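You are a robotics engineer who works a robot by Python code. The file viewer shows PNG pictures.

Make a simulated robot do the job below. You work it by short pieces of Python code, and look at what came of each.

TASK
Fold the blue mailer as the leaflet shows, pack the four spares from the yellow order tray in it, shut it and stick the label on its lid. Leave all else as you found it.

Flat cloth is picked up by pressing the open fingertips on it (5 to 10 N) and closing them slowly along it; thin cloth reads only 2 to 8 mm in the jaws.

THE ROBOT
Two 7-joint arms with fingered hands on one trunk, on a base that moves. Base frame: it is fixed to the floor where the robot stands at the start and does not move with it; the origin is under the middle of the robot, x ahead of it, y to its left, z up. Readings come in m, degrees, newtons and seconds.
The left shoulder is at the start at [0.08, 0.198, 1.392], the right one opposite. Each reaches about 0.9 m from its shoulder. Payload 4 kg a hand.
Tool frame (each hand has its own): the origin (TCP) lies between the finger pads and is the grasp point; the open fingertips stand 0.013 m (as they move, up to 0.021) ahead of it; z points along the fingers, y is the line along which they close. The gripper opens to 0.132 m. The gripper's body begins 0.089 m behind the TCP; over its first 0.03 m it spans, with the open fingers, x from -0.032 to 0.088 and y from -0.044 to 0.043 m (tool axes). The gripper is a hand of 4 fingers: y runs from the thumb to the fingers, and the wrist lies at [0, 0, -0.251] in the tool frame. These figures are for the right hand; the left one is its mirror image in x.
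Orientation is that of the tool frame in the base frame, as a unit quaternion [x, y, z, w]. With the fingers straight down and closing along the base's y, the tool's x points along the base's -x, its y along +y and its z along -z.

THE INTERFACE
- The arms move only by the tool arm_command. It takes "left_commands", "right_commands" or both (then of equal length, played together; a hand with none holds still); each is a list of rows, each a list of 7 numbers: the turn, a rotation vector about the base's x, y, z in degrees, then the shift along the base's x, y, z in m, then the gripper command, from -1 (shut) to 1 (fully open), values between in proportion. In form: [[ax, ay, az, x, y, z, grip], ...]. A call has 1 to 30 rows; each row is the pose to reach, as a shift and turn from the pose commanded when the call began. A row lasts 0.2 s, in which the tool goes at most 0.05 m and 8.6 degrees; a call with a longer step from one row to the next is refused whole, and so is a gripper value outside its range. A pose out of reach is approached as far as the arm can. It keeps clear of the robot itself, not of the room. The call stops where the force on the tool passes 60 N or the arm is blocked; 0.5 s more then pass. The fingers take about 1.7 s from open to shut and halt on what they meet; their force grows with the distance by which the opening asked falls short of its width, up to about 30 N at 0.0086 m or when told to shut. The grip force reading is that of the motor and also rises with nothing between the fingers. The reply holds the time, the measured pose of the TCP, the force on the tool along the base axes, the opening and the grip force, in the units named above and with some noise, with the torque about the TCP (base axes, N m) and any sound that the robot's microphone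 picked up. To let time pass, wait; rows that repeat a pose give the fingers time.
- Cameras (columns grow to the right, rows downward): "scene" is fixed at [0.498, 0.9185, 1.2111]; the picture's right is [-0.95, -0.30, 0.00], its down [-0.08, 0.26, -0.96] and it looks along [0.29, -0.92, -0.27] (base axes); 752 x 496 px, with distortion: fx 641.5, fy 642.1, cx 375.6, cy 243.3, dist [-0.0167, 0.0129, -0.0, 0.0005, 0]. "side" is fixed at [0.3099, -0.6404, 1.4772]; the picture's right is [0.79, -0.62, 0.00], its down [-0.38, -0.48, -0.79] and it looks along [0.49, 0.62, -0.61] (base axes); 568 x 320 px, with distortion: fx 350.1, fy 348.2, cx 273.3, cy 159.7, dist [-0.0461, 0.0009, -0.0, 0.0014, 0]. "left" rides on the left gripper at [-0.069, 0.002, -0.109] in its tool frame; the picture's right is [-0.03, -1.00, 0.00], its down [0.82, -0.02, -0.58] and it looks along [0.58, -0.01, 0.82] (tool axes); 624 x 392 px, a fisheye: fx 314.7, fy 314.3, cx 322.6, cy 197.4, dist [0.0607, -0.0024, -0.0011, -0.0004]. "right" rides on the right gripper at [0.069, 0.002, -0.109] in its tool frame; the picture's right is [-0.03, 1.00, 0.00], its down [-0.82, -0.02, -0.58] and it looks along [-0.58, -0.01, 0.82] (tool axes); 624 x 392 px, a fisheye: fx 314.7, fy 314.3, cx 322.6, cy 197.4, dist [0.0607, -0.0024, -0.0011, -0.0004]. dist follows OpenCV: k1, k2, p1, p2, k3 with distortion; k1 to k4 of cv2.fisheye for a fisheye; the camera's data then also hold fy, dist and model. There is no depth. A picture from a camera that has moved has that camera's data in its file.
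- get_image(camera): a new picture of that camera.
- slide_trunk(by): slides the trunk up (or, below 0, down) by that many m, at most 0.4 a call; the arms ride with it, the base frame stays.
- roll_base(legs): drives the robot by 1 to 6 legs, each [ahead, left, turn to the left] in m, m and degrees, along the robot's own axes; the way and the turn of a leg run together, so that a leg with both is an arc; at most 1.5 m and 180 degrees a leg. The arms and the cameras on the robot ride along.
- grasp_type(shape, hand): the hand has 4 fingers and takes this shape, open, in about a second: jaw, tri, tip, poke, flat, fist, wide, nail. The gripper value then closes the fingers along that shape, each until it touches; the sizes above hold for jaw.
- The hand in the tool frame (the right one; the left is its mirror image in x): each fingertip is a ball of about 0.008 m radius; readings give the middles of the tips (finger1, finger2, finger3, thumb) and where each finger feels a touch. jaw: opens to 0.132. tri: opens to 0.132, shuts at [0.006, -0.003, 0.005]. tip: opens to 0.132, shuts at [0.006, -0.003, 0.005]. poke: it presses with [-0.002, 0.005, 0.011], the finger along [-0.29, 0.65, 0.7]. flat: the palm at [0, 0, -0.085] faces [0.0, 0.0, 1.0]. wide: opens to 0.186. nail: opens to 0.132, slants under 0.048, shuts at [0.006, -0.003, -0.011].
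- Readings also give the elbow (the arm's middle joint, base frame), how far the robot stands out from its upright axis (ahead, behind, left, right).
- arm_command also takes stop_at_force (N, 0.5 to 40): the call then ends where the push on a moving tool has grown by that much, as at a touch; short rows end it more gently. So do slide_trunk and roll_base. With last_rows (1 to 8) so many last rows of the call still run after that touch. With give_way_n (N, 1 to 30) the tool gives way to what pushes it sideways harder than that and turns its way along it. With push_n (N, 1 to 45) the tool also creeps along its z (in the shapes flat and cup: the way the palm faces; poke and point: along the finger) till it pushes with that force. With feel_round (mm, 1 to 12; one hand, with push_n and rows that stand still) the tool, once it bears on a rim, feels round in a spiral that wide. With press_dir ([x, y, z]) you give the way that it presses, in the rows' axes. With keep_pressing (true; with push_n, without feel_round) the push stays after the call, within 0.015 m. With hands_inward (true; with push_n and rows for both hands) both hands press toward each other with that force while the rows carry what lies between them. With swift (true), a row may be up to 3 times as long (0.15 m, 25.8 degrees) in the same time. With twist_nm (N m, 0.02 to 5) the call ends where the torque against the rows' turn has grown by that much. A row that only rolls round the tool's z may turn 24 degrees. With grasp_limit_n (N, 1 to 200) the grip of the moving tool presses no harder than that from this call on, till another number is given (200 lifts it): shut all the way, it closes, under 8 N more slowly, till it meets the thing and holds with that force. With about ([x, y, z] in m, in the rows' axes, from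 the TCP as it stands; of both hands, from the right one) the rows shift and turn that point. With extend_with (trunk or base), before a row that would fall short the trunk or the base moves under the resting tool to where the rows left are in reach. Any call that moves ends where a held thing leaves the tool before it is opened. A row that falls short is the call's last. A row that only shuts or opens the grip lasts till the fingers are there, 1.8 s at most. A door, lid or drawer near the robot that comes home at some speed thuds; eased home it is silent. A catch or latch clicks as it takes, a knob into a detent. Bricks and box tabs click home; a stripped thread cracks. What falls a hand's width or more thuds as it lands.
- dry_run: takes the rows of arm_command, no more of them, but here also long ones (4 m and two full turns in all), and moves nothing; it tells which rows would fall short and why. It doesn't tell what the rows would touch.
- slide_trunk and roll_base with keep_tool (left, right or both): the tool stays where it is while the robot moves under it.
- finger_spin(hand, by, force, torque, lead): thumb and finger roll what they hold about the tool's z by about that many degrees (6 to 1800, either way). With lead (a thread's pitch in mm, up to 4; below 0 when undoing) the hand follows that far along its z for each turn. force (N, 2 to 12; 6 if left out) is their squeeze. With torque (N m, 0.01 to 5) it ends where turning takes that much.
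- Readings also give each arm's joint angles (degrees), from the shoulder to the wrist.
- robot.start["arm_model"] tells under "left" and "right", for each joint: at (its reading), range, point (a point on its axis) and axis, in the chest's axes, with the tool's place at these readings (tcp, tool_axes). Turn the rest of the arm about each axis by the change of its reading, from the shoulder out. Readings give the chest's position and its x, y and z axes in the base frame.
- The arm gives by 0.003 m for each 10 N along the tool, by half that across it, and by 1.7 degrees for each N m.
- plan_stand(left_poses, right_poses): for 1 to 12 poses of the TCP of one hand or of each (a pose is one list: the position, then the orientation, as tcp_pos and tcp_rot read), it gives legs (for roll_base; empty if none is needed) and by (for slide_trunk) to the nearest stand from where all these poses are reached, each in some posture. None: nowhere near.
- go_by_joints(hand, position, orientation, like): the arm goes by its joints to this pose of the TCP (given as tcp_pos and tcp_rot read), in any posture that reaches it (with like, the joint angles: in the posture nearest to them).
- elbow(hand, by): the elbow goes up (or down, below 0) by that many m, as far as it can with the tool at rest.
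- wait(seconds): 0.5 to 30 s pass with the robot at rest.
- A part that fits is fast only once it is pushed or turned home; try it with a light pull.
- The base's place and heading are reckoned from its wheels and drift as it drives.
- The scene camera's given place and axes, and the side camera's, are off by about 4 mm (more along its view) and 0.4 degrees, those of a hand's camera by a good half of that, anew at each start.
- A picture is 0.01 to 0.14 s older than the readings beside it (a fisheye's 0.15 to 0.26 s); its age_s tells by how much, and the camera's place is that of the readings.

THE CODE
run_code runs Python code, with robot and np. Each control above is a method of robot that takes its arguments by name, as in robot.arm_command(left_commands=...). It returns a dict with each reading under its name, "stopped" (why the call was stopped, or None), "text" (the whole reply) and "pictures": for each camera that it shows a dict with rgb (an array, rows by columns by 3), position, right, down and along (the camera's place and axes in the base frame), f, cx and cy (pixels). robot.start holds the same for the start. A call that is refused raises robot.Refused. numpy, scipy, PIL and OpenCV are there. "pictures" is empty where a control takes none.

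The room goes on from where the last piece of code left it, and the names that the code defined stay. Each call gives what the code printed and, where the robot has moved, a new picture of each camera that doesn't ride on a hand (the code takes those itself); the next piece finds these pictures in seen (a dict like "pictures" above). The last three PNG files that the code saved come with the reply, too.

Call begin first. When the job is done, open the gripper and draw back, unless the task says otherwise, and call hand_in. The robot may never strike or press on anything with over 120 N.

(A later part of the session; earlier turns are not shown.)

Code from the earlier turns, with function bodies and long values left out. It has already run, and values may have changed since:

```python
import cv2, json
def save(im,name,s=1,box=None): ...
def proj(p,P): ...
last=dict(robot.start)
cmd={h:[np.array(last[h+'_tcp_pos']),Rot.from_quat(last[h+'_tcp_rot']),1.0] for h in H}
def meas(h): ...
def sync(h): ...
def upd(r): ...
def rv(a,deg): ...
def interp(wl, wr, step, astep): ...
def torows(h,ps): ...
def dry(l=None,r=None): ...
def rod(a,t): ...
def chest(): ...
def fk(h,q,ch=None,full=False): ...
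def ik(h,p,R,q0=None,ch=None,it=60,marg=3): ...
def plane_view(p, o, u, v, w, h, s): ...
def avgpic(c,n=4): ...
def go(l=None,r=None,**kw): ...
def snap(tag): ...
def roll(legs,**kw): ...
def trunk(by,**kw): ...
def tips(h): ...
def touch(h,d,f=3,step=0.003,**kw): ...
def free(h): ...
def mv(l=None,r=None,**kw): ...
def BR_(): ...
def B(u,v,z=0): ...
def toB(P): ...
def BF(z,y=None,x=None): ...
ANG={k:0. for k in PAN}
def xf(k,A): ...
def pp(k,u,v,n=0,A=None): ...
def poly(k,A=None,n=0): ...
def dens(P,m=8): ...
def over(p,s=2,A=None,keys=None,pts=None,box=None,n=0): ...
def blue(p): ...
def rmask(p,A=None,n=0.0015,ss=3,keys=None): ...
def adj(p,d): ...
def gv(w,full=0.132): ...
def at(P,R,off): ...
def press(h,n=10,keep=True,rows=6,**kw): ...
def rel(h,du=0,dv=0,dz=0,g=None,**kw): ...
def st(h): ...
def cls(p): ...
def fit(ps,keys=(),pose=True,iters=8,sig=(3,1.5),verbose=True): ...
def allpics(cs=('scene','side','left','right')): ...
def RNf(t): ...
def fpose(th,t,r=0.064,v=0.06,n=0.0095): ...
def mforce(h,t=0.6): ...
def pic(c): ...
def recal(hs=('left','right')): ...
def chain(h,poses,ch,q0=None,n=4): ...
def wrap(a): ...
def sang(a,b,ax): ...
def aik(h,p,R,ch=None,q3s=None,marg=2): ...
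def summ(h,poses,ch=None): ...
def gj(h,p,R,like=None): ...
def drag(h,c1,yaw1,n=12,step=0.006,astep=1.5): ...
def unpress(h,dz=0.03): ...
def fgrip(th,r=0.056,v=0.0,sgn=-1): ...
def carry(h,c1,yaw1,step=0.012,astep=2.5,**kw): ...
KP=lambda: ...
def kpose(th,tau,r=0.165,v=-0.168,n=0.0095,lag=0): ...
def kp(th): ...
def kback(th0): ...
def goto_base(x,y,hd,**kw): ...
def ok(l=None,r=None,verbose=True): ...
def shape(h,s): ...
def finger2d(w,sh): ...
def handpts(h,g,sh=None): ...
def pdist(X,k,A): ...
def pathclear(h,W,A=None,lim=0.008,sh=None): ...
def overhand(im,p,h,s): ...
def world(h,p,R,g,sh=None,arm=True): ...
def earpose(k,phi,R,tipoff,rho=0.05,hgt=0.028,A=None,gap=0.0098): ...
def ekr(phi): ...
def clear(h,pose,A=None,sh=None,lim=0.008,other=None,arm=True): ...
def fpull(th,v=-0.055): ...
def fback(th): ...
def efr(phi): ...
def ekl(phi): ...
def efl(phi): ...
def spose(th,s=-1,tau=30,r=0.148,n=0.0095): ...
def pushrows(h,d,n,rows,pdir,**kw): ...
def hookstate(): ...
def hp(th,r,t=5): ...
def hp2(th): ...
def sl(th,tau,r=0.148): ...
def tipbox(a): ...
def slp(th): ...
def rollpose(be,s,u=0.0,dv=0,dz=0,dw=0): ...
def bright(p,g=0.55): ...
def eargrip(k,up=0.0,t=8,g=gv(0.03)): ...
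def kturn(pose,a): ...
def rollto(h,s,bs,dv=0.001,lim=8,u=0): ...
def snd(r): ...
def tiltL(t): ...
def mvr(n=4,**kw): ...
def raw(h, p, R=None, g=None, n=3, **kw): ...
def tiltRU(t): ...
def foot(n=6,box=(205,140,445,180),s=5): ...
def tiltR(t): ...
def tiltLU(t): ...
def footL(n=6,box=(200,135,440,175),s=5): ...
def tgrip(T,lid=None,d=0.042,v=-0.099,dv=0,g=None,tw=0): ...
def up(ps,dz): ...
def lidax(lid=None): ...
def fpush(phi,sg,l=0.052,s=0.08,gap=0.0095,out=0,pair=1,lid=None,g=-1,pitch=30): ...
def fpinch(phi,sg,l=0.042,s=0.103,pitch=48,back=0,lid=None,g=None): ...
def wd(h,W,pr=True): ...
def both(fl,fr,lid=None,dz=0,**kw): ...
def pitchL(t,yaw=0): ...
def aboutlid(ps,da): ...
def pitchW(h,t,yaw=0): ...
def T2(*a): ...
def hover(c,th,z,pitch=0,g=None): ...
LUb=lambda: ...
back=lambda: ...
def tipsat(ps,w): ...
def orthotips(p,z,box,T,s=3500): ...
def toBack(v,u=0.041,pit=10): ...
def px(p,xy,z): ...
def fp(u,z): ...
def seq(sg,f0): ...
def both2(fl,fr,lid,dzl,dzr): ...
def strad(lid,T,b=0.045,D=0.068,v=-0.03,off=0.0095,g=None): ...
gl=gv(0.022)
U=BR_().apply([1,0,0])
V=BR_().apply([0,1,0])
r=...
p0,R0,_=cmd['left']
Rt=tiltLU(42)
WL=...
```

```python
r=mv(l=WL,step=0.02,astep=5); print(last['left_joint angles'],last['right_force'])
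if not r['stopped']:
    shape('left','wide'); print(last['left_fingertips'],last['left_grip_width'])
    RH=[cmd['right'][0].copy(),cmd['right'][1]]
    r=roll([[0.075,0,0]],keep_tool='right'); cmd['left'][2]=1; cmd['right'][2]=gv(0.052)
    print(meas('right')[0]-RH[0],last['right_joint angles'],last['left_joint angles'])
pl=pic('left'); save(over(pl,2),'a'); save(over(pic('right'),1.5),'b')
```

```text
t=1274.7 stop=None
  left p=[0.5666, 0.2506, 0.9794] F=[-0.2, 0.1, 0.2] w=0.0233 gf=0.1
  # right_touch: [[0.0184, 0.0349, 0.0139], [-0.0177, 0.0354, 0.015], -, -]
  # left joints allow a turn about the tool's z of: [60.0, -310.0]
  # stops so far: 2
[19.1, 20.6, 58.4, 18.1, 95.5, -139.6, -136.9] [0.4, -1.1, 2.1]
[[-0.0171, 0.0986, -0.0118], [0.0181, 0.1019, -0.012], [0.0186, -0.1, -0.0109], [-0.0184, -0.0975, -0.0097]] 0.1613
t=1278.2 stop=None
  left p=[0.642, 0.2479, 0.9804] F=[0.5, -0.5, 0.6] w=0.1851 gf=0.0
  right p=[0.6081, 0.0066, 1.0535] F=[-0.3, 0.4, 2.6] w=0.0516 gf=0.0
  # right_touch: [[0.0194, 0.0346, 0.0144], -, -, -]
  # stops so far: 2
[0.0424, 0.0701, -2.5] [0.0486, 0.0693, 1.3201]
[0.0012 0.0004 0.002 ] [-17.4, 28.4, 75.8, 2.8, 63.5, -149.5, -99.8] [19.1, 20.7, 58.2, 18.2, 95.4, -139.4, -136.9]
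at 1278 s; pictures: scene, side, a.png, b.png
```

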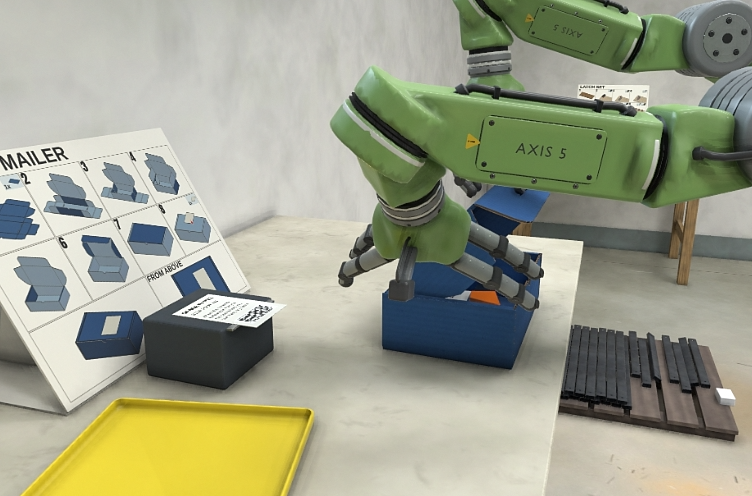

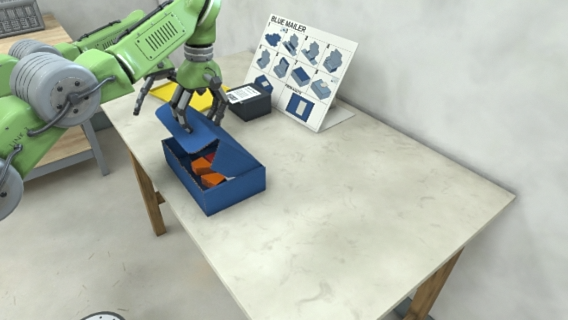

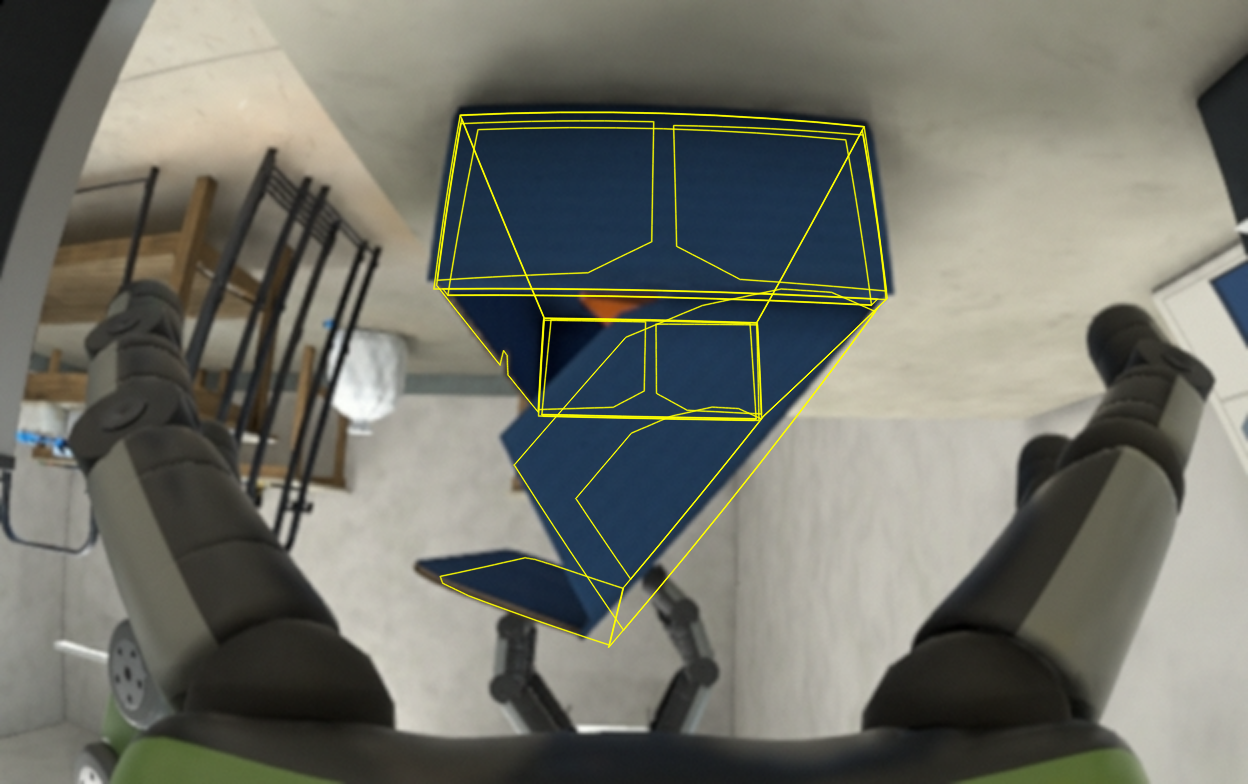

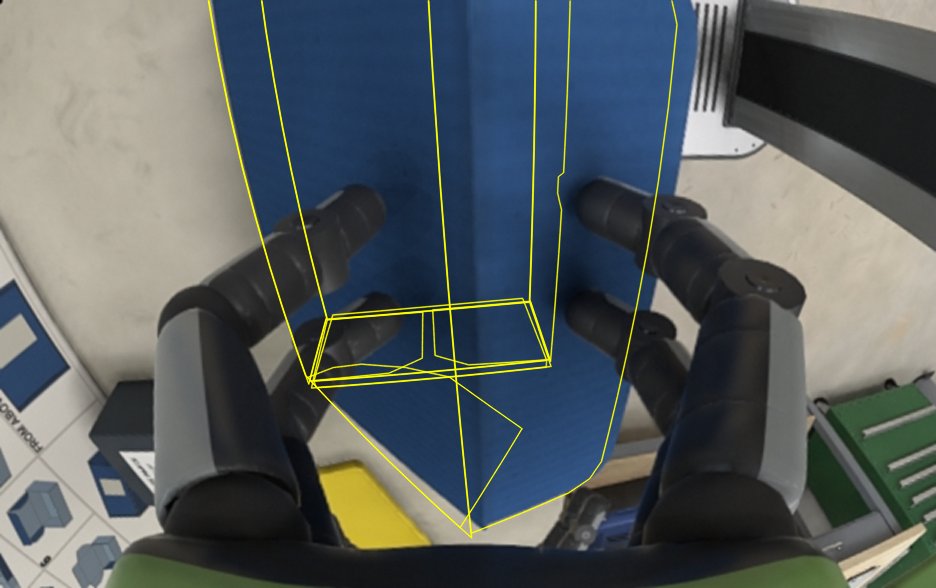

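```python
ANG['fL']=87; ANG['fR']=87
pl=pic('left'); fit([pl],['lid','T'],pose=True); print(ANG['K'])
def sideview(name='a',ov=True,keys=('lid','T','F','K','SL')):
    pl=pic('left'); im=over(pl,2,keys=keys) if ov else cv2.resize(np.ascontiguousarray(pl['rgb']),None,fx=2,fy=2,interpolation=cv2.INTER_CUBIC)
    im=np.ascontiguousarray(im[::-1,::-1][:,250:1000]); im=(255*(im/255.)**0.7).astype(np.uint8); save(im,name,1.3); return pl
g=gv(0.052); L0=ANG['lid']
def touches(r): return [l for l in r['text'].split('\n') if 'touch' in l]
for T in (75,85,95):
    ps,a=strad(L0,T,g=g)
    r=mvr(r=ps,step=0.003,astep=2); print(T,snd(r),last['right_force'],touches(r),last['right_joint angles'])
    if r['stopped']: break
ANG['T']=T
pl=pic('left'); fit([pl],['lid','T'],pose=True); sideview(); save(over(pic('right'),1.5,keys=('lid','T')),'b')
```

```text
fit {'x': 0.6372, 'y': 0.0413, 'yaw': -2.5065, 'lid': 43.0943, 'T': 63.0189} cost 84.4
88.82069024563702
75 [] [-1.9, -1.1, 2.0] ['right_touch: [[0.0222, 0.0346, 0.0133], -, -, -]'] [-19.2, 15.6, 82.0, 13.8, 57.9, -145.0, -103.1]
85 [] [-2.3, 0.9, 3.1] ['right_touch: [[0.0198, 0.035, 0.0132], -, -, -]'] [-19.7, 10.6, 82.5, 20.3, 53.7, -141.5, -105.6]
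95 [] [-0.8, -0.6, 1.8] ['right_touch: [[0.018, 0.0329, 0.014], -, -, -]'] [-20.0, 8.3, 81.7, 24.0, 51.1, -139.0, -107.3]
fit {'x': 0.6491, 'y': 0.0455, 'yaw': -2.2475, 'lid': 51.7937, 'T': 73.521} cost 87.0
at 1282 s; pictures: scene, side, a.png, b.png
```

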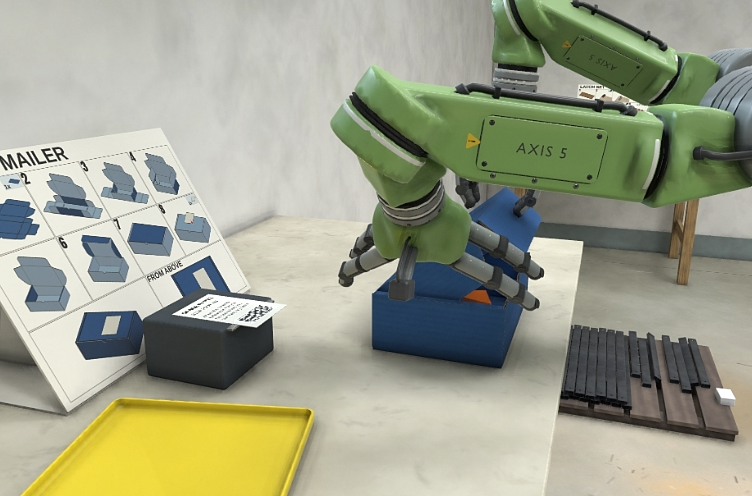

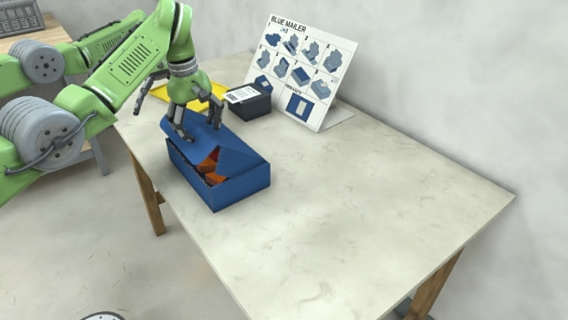

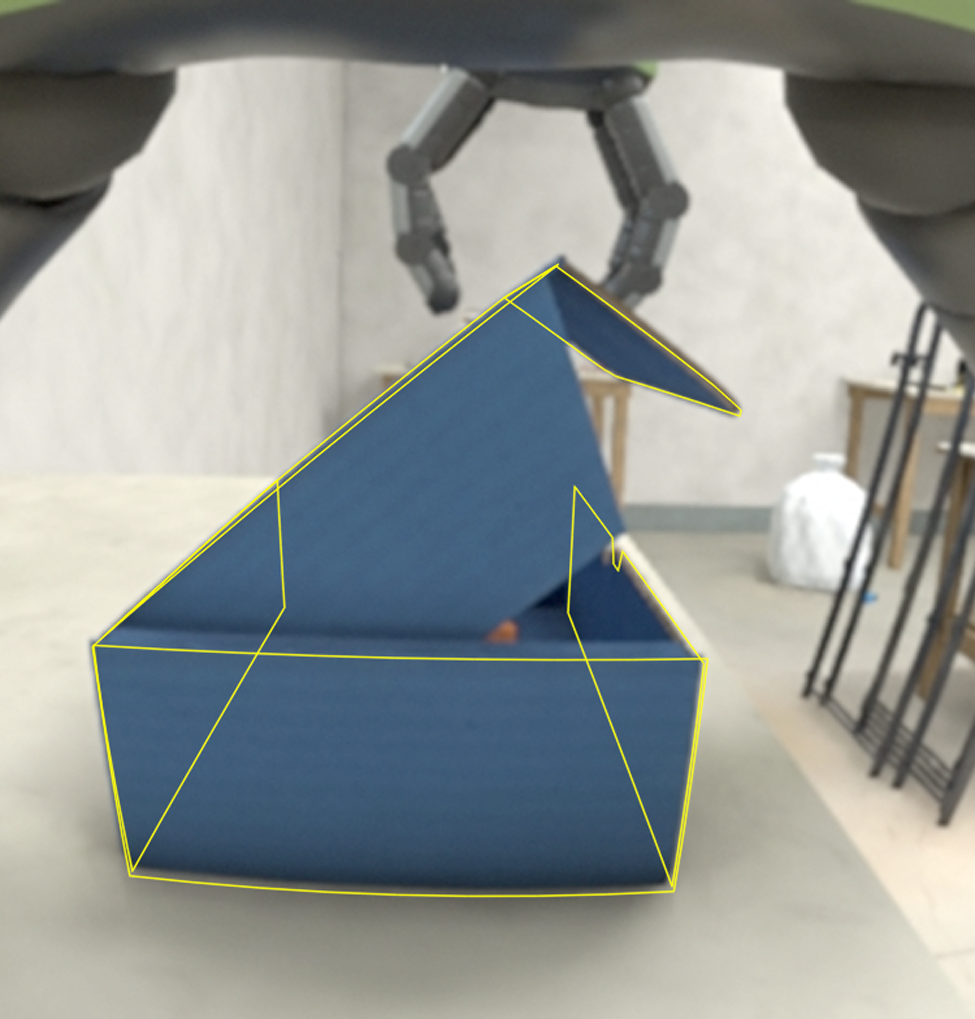

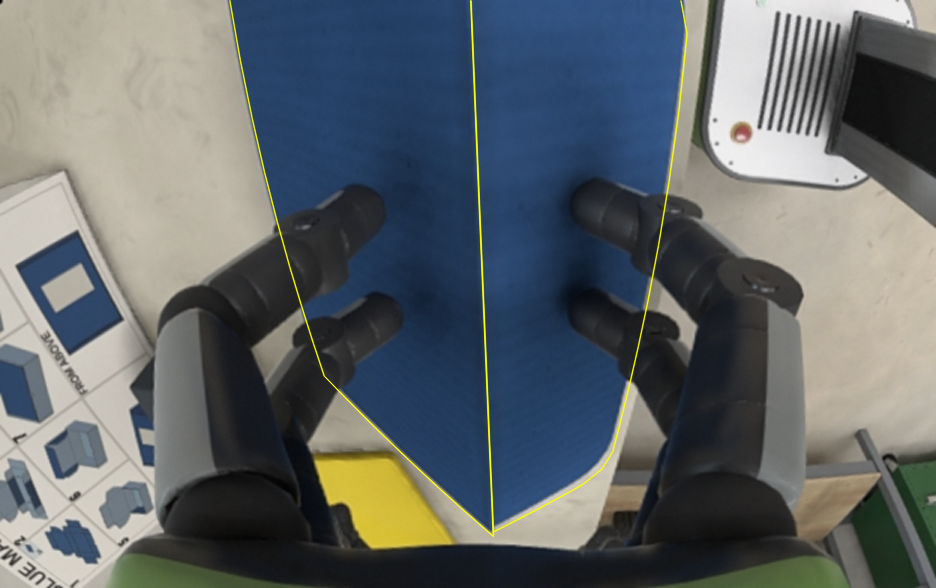

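```python
pl=pic('left'); im=(255*(pl['rgb']/255.)**0.55).astype(np.uint8); save(im,'a',2)
print(last['left_fingertips'])
p,R=meas('left')
# draw tool-frame grid on the x=-0.018 plane
im2=cv2.resize(im,None,fx=2,fy=2,interpolation=cv2.INTER_CUBIC)
for y in (0.07,0.08,0.09,0.10,0.11):
    for sg in (1,-1):
        pts=np.array([p+R.apply([-0.018,sg*y,z]) for z in np.linspace(-0.07,0,15)]); uv=(proj(pl,pts)+.5)*2-.5
        cv2.polylines(im2,[np.round(uv).astype(np.int32)],False,(255,0,0) if y==0.09 else (255,255,0),1,cv2.LINE_AA)
for z in np.arange(-0.07,0.001,0.01):
    for sg in (1,-1):
        pts=np.array([p+R.apply([-0.018,sg*y,z]) for y in np.linspace(0.07,0.11,5)]); uv=(proj(pl,pts)+.5)*2-.5
        cv2.polylines(im2,[np.round(uv).astype(np.int32)],False,(255,0,0) if abs(z+0.03)<1e-6 else (0,255,0),1,cv2.LINE_AA)
save(im2,'a')
```

```text
[[-0.0179, 0.1022, -0.0132], [0.0181, 0.1018, -0.0132], [0.0186, -0.1, -0.0109], [-0.018, -0.1006, -0.0137]]
at 1282 s; pictures: a.png
```

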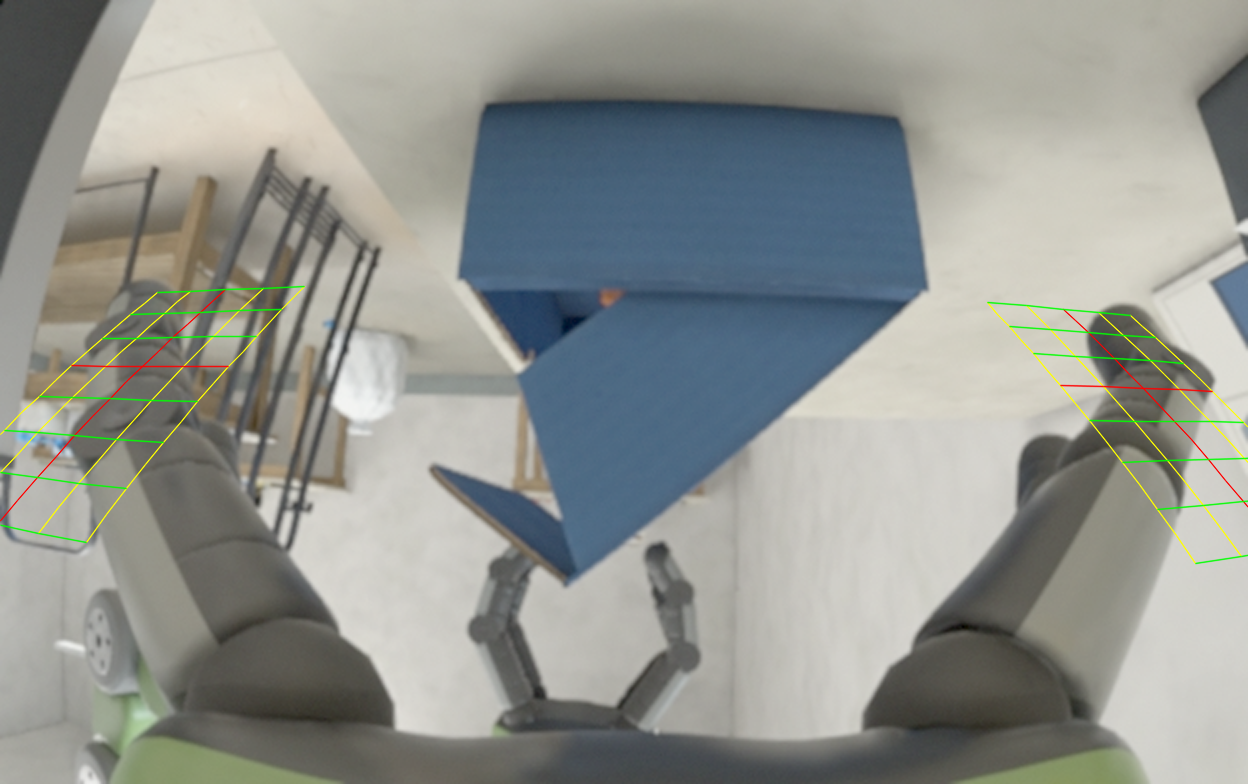

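```python
shape('left','jaw'); upd(robot.wait(seconds=0.5)); sync('left')
pl=pic('left'); prr=pic('right'); fit([pl,prr],['lid','T'],pose=True)
Rt=tiltLU(40)
def ridgeL(v=0.128,z=0.089,u=0.0): return (B(u,v,z)-Rt.apply([0.018,0,0.005]),Rt,1.0)
W=[ridgeL(0.15,0.115),ridgeL(0.13,0.10)]
wd('left',W); pathclear('left',W,lim=0.012)
r=go(l=W,step=0.012)
pl2=pic('left'); fit([pl,pl2,prr],['lid','T'],pose=True)
save(over(pl2,2,keys=('lid','T','F','K','SL','PL','fL'),pts=[B(0.074,0.124,0.081),B(-0.074,0.124,0.081)]),'a'); print(last['left_joint angles']); print(np.round([toB(meas('left')[0]+meas('left')[1].apply(t)) for t in last['left_fingertips']],4))
save(pic('scene'),'b',2.5,box=(300,120,600,400))
```

```text
fit {'x': 0.6496, 'y': 0.0436, 'yaw': -2.3139, 'lid': 53.0115, 'T': 70.9578} cost 1080.4
left wrist horiz min 0.535 end 0.535, dist max 0.567, dz -0.19..-0.16
left path of 6 {'tip-1/lid': (7, 5), 'tip+1/SL': (11, 5), 'tip-1/SL': (11, 5), 'tip+1/PL': (11, 5), 'tip-1/PL': (11, 5), 'tip+1/fL': (8, 5), 'dist+1/fL': (9, 5), 'tip-1/fL': (7, 5)}
t=1285.0 stop=None
  left p=[0.6542, 0.1911, 0.9423] F=[0.4, -0.3, -0.1] w=0.1316 gf=0.0
  # right_touch: [[0.0175, 0.0353, 0.0146], -, -, -]
  # left joints allow a turn about the tool's z of: [40.0, -320.0]
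  # stops so far: 2
fit {'x': 0.6497, 'y': 0.0419, 'yaw': -2.4276, 'lid': 52.8678, 'T': 70.8777} cost 1199.8
[12.1, 19.7, 51.3, 24.8, 85.8, -128.0, -139.8]
[[-0.0755  0.1599  0.077 ]
 [-0.0757  0.1328  0.1002]
 [ 0.0721  0.1321  0.1   ]
 [ 0.0722  0.1597  0.0767]]
at 1285 s; pictures: scene, side, a.png, b.png
```

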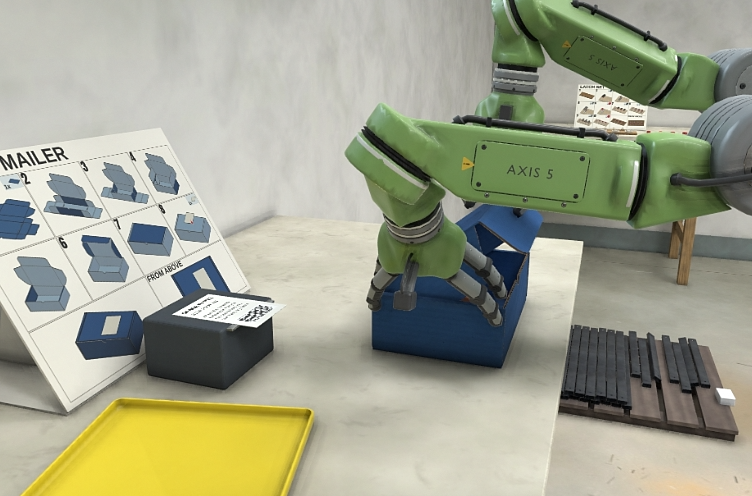

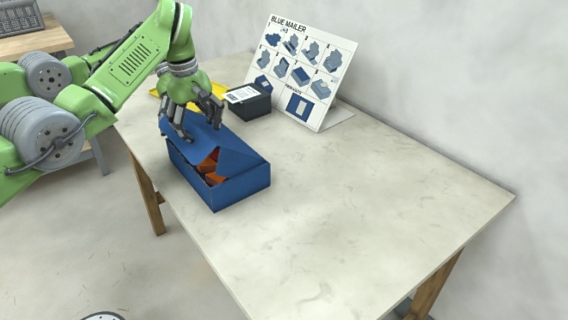

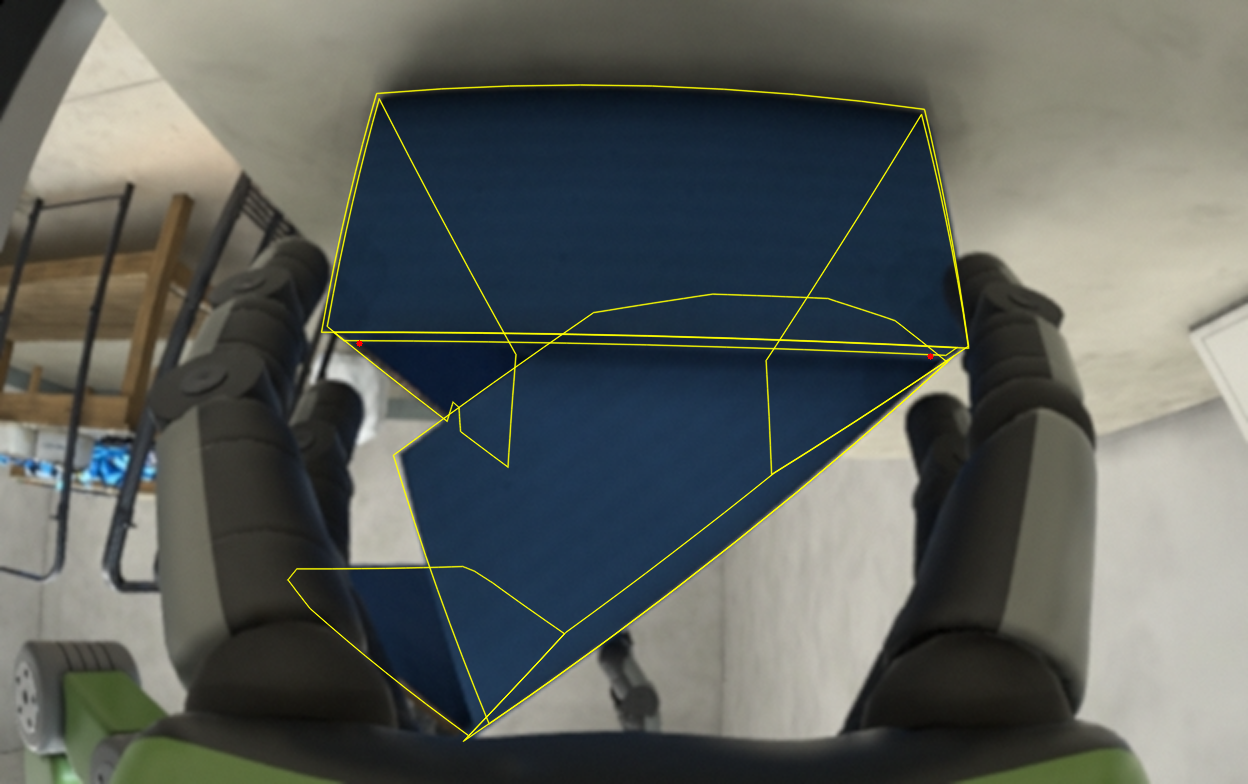

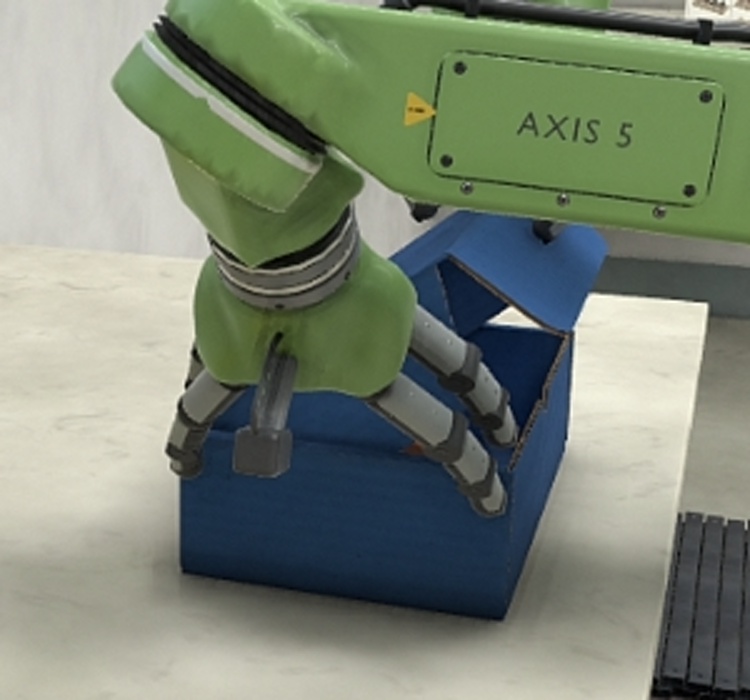

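```python
r=go(l=ridgeL(0.127,0.097,u=0.001),step=0.004,quiet=True)
r=touch('left',[0,0,-0.014],f=3,step=0.002)
def tipsB(h): 
    p,R=meas(h); return np.round([toB(p+R.apply(t)) for t in last[h+'_fingertips']],4)
print(tipsB('left'))
for i in range(3):
    r=raw('left',cmd['left'][0]+[0,0,-0.0025],n=3); print(last['left_force'],last['left_moment'],touches(r))
    if last['left_force'][2]>12: break
print(tipsB('left'))
pl2=pic('left'); save(over(pl2,2,keys=('lid','T','F','K','SL','PL','fL')),'a'); save(pic('scene'),'b',2.5,box=(300,120,600,400))
```

```text
t=1287.8 stop=stopped in row 7 (left hand): the force on the tool changed by as much as was asked; the commanded pose now lies on the row's line, as far along as the tool got
  left p=[0.6586, 0.1847, 0.9304] F=[0.0, 0.3, 1.5] w=0.1316 gf=0.0
  # left_touch: [-, [0.0154, 0.0741, 0.0112], -, -]
  # right_touch: [[0.0182, 0.0348, 0.0151], -, -, -]
  # left joints allow a turn about the tool's z of: [40.0, -320.0]
  # stops so far: 2
  # stopped in row 7 (left hand): the force on the tool changed by as much as was asked; the commanded pose now lies on the row's line, as far along as the tool got
[[-0.0707  0.1537  0.0645]
 [-0.071   0.1265  0.0877]
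 [ 0.0768  0.126   0.0887]
 [ 0.077   0.1536  0.0654]]
[-1.5, 0.3, 6.0] [-0.07, -0.03, 0.06] ['left_touch: [-, [0.0148, 0.074, 0.011], [0.0143, -0.0796, 0.011], -]', 'right_touch: [[0.0183, 0.0333, 0.0143], [-0.0192, 0.0344, 0.0139], -, -]']
[-0.9, 0.9, 9.5] [-0.16, 0.05, 0.05] ['left_touch: [-, [0.0144, 0.0747, 0.0096], [0.0144, -0.08, 0.011], -]', 'right_touch: [[0.0184, 0.0342, 0.0152], -, -, -]']
[-1.1, -0.6, 13.9] [-0.21, 0.01, -0.01] ['left_touch: [-, [0.0144, 0.0748, 0.0103], [0.0142, -0.0803, 0.0114], -]', 'right_touch: [[0.0192, 0.0343, 0.0134], [-0.0186, 0.0341, 0.0154], -, -]']
[[-0.0717  0.1536  0.0613]
 [-0.0722  0.1259  0.0846]
 [ 0.0762  0.1261  0.0864]
 [ 0.076   0.1537  0.0633]]
at 1291 s; pictures: scene, side, a.png, b.png
```

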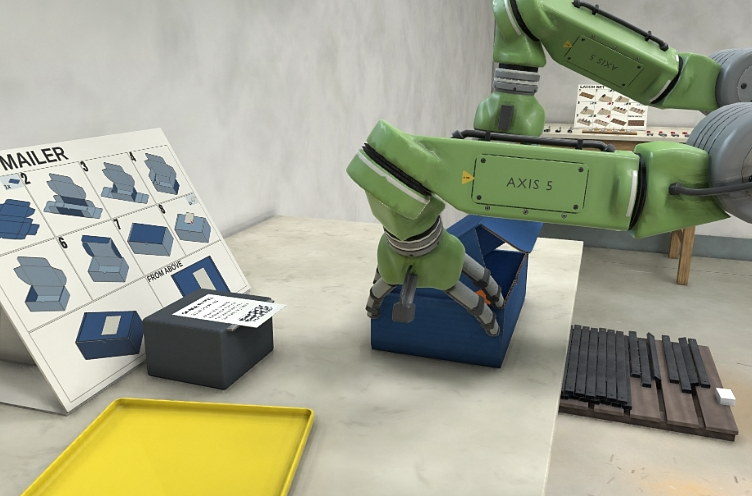

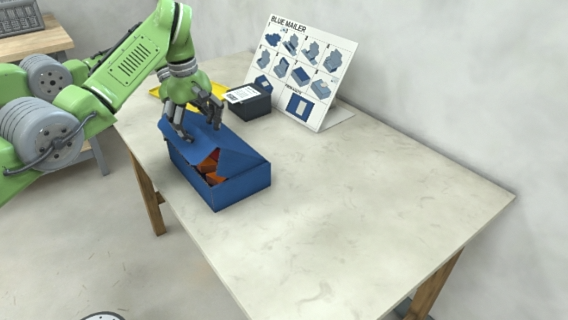

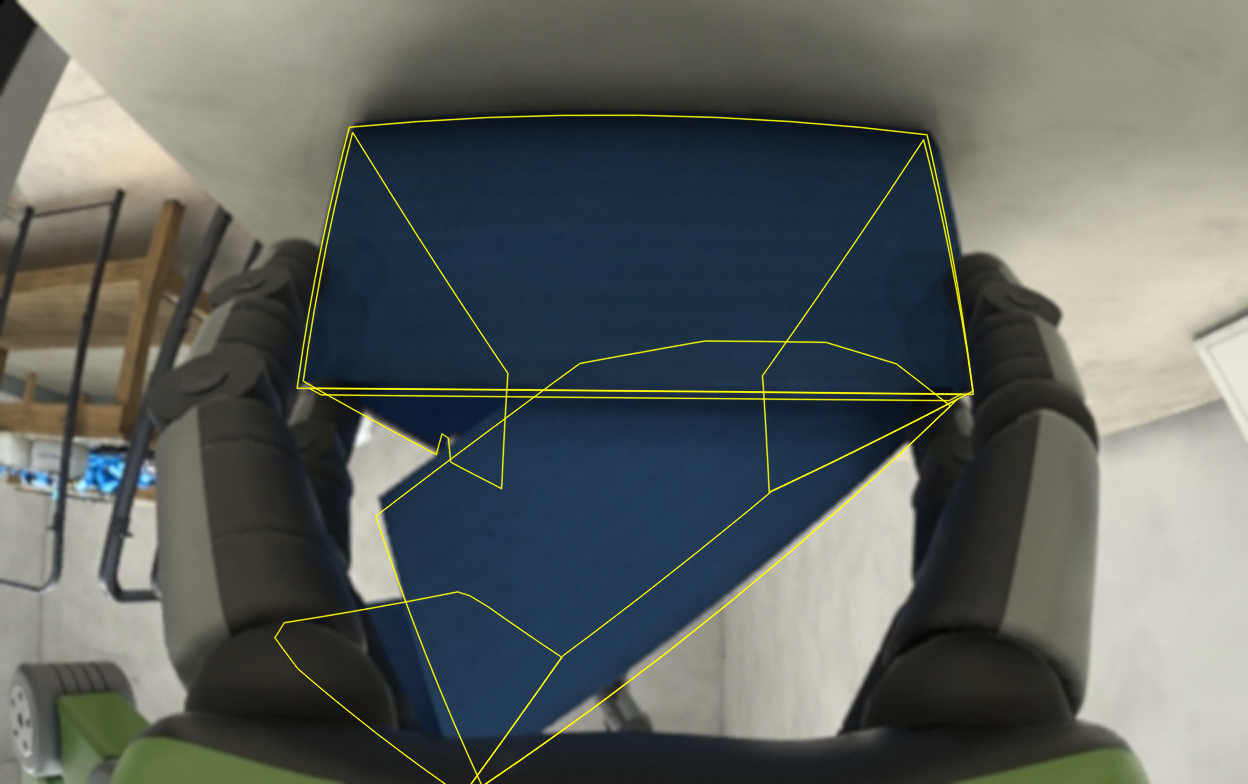

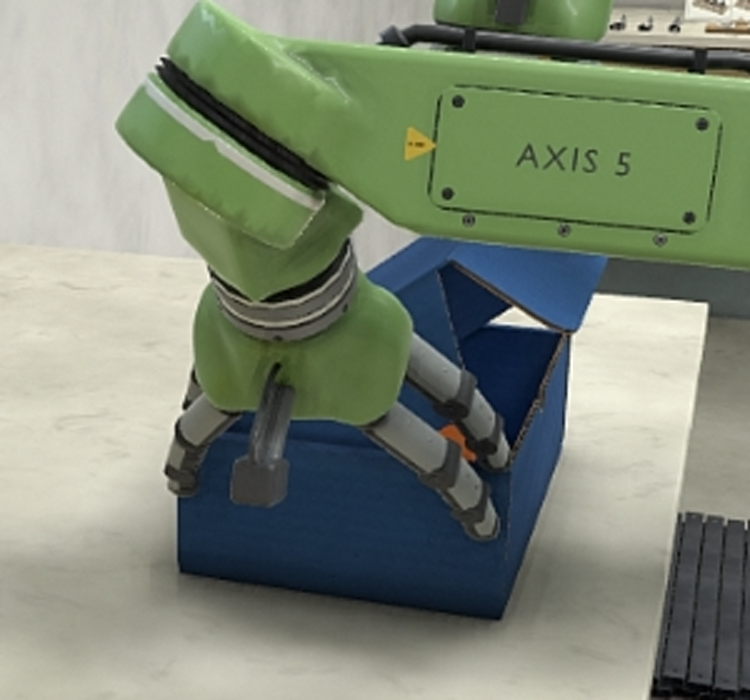

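```python
def state(pose=True):
    pl=pic('left'); prr=pic('right'); fit([pl,prr],['lid','T'],pose=pose)
    tp=tipsB('right'); c=toB(pp('T',0.322,0,0)); e=toB(pp('T',1.322,0,0))-c; n=toB(pp('T',0.322,0,1))-c
    f=tp[:2].mean(0)-c; rr=tp[2:].mean(0)-c; el=toB(pp('lid',-0.678,0,0))-c; nl=toB(pp('lid',0.322,0,1))-c
    print('  alpha %.1f T %.1f front b %.4f n %.4f rear a %.4f n %.4f tip'%(180-ANG['K']-ANG['lid'],ANG['T'],f@e,f@n,rr@el,rr@nl),np.round(toB(pp('T',0.392,0,0)),4))
    return pl,prr
pl,prr=state()
sync('right'); cmd['right'][2]=g
for T in (78,86):
    ps,a=strad(52,T,b=0.045,g=g); print(np.round(toB(ps[0]),4),np.round(toB(cmd['right'][0]),4)); wd('right',[ps])
    r=mvr(r=ps,step=0.003,astep=2); print(T,snd(r),last['right_force'],last['left_force'],touches(r),last['right_joint angles'])
    if r['stopped']: break
    ANG['T']=T-4; pl,prr=state()
save(over(prr,1.5,keys=('lid','T')),'a'); save(over(pl,1.5,keys=('lid','T','F','fL')),'b'); save(pic('side'),'c',5,box=(140,80,300,230))
```

```text
fit {'x': 0.652, 'y': 0.0434, 'yaw': -1.8767, 'lid': 54.3652, 'T': 65.5258} cost 1037.0
  alpha 36.8 T 65.5 front b 0.0311 n -0.0139 rear a 0.0236 n -0.0226 tip [-0.106  -0.      0.1414]
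[-0.0489 -0.03    0.1704] [-0.046  -0.0323  0.1806]
right wrist horiz min 0.467 end 0.467, dist max 0.470, dz -0.05..-0.05
78 [] [-2.8, -0.6, 1.4] [-0.2, 0.4, 13.5] ['left_touch: [-, [0.0155, 0.0735, 0.0104], [0.0148, -0.0817, 0.0113], -]', 'right_touch: [[0.0187, 0.0352, 0.0145], [-0.0184, 0.0363, 0.0143], -, -]'] [-21.2, 2.3, 81.9, 31.3, 46.4, -134.8, -110.7]
fit {'x': 0.6522, 'y': 0.0434, 'yaw': -2.0344, 'lid': 58.3795, 'T': 66.8077} cost 1014.0
  alpha 32.8 T 66.8 front b 0.0286 n -0.0122 rear a 0.0274 n -0.0254 tip [-0.1091  0.      0.1266]
[-0.0462 -0.03    0.1665] [-0.049  -0.0301  0.1704]
right wrist horiz min 0.458 end 0.458, dist max 0.462, dz -0.06..-0.06
86 [] [-4.2, -1.6, 2.4] [-0.8, 0.4, 13.5] ['left_touch: [-, [0.0143, 0.0737, 0.0093], [0.0139, -0.0809, 0.0105], -]', 'right_touch: [[0.0187, 0.036, 0.0146], [-0.0172, 0.0341, 0.0145], -, -]'] [-21.6, -0.5, 81.2, 35.5, 43.1, -131.6, -112.5]
fit {'x': 0.6518, 'y': 0.0433, 'yaw': -2.0732, 'lid': 58.4541, 'T': 78.0518} cost 938.4
  alpha 32.7 T 78.1 front b 0.0274 n -0.0125 rear a 0.0304 n -0.0247 tip [-0.1004 -0.      0.1158]
at 1293 s; pictures: scene, side, a.png, b.png, c.png
```

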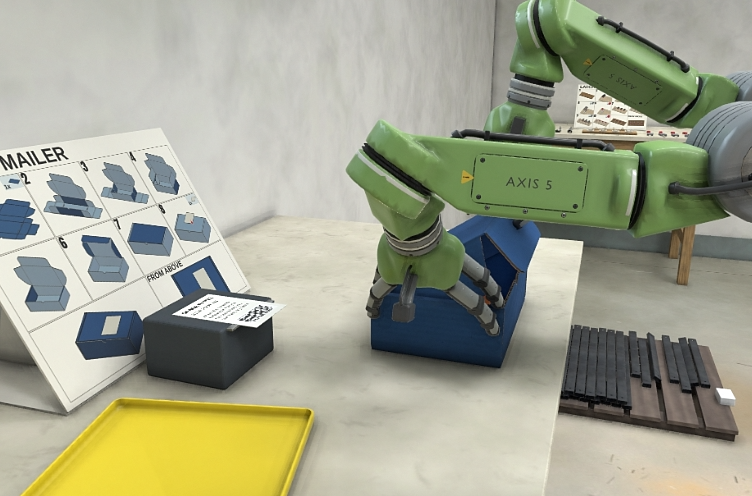

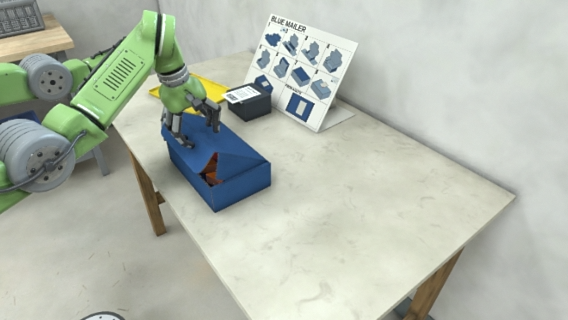

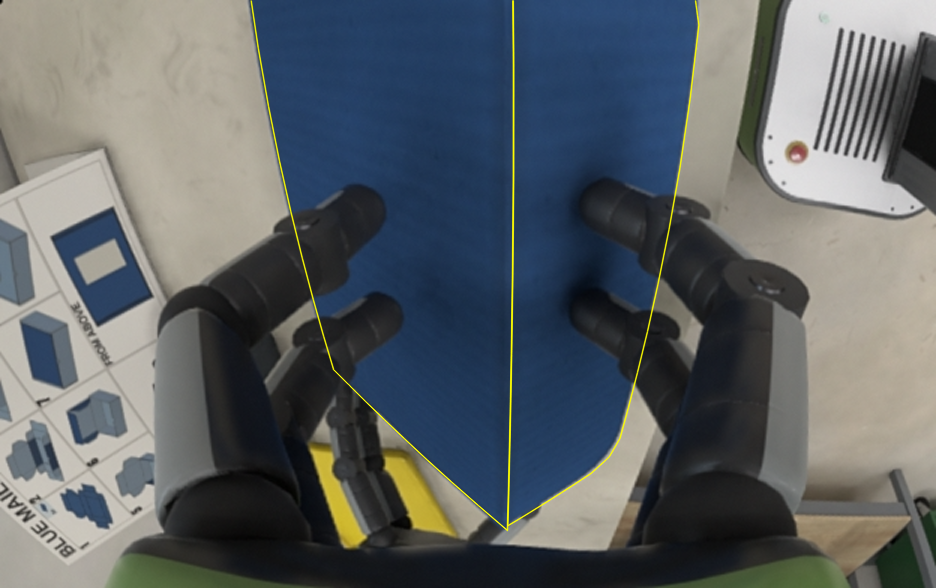

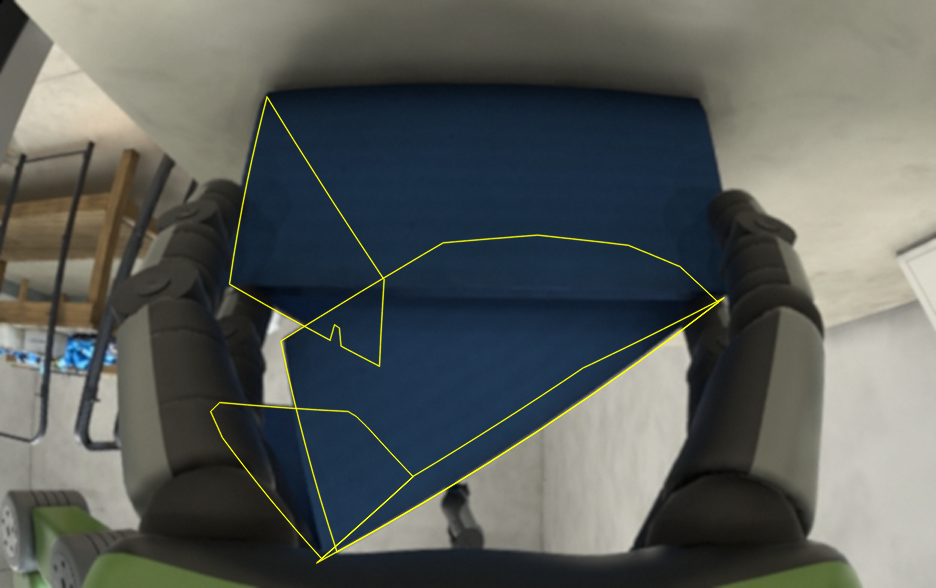

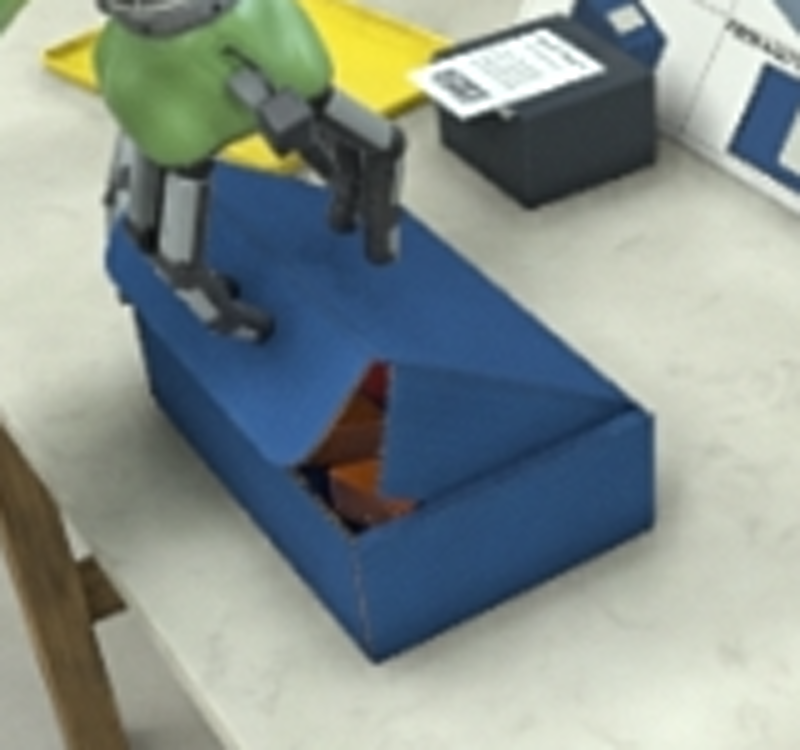

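```python
r=raw('left',cmd['left'][0]+[0,0,-0.002],n=3); print(last['left_force'])
for T in (86,94,102):
    ps,a=strad(58,T,b=0.028,off=0.0125,g=g); print(np.round(toB(ps[0]),4),np.round(BR_().inv().apply(ps[1].apply([0,0,1])),2),round(a,3)); wd('right',[ps])
    r=mvr(r=ps,step=0.002,astep=2); print(T,snd(r),last['right_force'],last['left_force'],touches(r),last['right_joint angles'])
    if r['stopped']: break
    ANG['T']+=6; pl,prr=state()
    if ANG['lid']>62 or np.linalg.norm(last['right_force'])>11: break
save(over(prr,1.5,keys=('lid','T')),'a'); save(over(pl,1.5,keys=('lid','T','F','fL')),'b'); save(pic('side'),'c',5,box=(140,80,300,230))
```

```text
[0.2, 0.3, 15.9]
[-0.0436 -0.03    0.1583] [ 0.04 -0.   -1.  ] 0.041
right wrist horiz min 0.483 end 0.505, dist max 0.509, dz -0.06..-0.06
86 [] [-2.5, 1.0, 2.2] [-0.9, 0.9, 16.9] ['left_touch: [-, [0.0152, 0.0747, 0.0101], [0.0141, -0.0798, 0.0103], -]', 'right_touch: [[0.018, 0.0306, 0.0107], [-0.0183, 0.0288, 0.0103], -, -]'] [-19.6, 12.7, 76.7, 20.6, 51.5, -138.0, -108.6]
fit {'x': 0.6521, 'y': 0.0423, 'yaw': -1.9554, 'lid': 59.2433, 'T': 77.051} cost 941.9
  alpha 31.9 T 77.1 front b 0.0244 n -0.0106 rear a 0.0404 n -0.0163 tip [-0.1018 -0.      0.1141]
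[-0.0415 -0.03    0.1558] [ 0.07  0.   -1.  ] 0.044
right wrist horiz min 0.500 end 0.500, dist max 0.504, dz -0.06..-0.06
94 [] [-5.1, 0.5, 3.1] [-0.4, -0.3, 15.2] ['left_touch: [-, [0.0144, 0.0742, 0.0103], [0.0143, -0.0814, 0.011], -]', 'right_touch: [[0.0181, 0.031, 0.0091], [-0.0187, 0.0324, 0.0106], -, -]'] [-19.8, 11.1, 76.5, 23.0, 49.8, -136.4, -109.7]
fit {'x': 0.652, 'y': 0.0409, 'yaw': -2.1239, 'lid': 60.0009, 'T': 79.8668} cost 986.9
  alpha 31.2 T 79.9 front b 0.0243 n -0.0101 rear a 0.0426 n -0.0174 tip [-0.0997 -0.      0.1093]
[-0.0389 -0.03    0.1533] [ 0.1  0.  -1. ] 0.047
right wrist horiz min 0.497 end 0.497, dist max 0.501, dz -0.07..-0.07
102 [] [-5.0, 2.1, 3.6] [-1.5, -0.1, 16.3] ['left_touch: [-, [0.0148, 0.0741, 0.0102], [0.0151, -0.0812, 0.011], -]', 'right_touch: [[0.0188, 0.0283, 0.0105], [-0.0188, 0.0297, 0.0107], -, -]'] [-19.6, 10.1, 76.1, 24.8, 48.7, -134.9, -110.9]
fit {'x': 0.6562, 'y': 0.0441, 'yaw': -1.3652, 'lid': 61.0336, 'T': 81.2663} cost 1146.0
  alpha 30.1 T 81.3 front b 0.0240 n -0.0092 rear a 0.0423 n -0.0168 tip [-0.099  -0.      0.1048]
at 1298 s; pictures: scene, side, a.png, b.png, c.png
```

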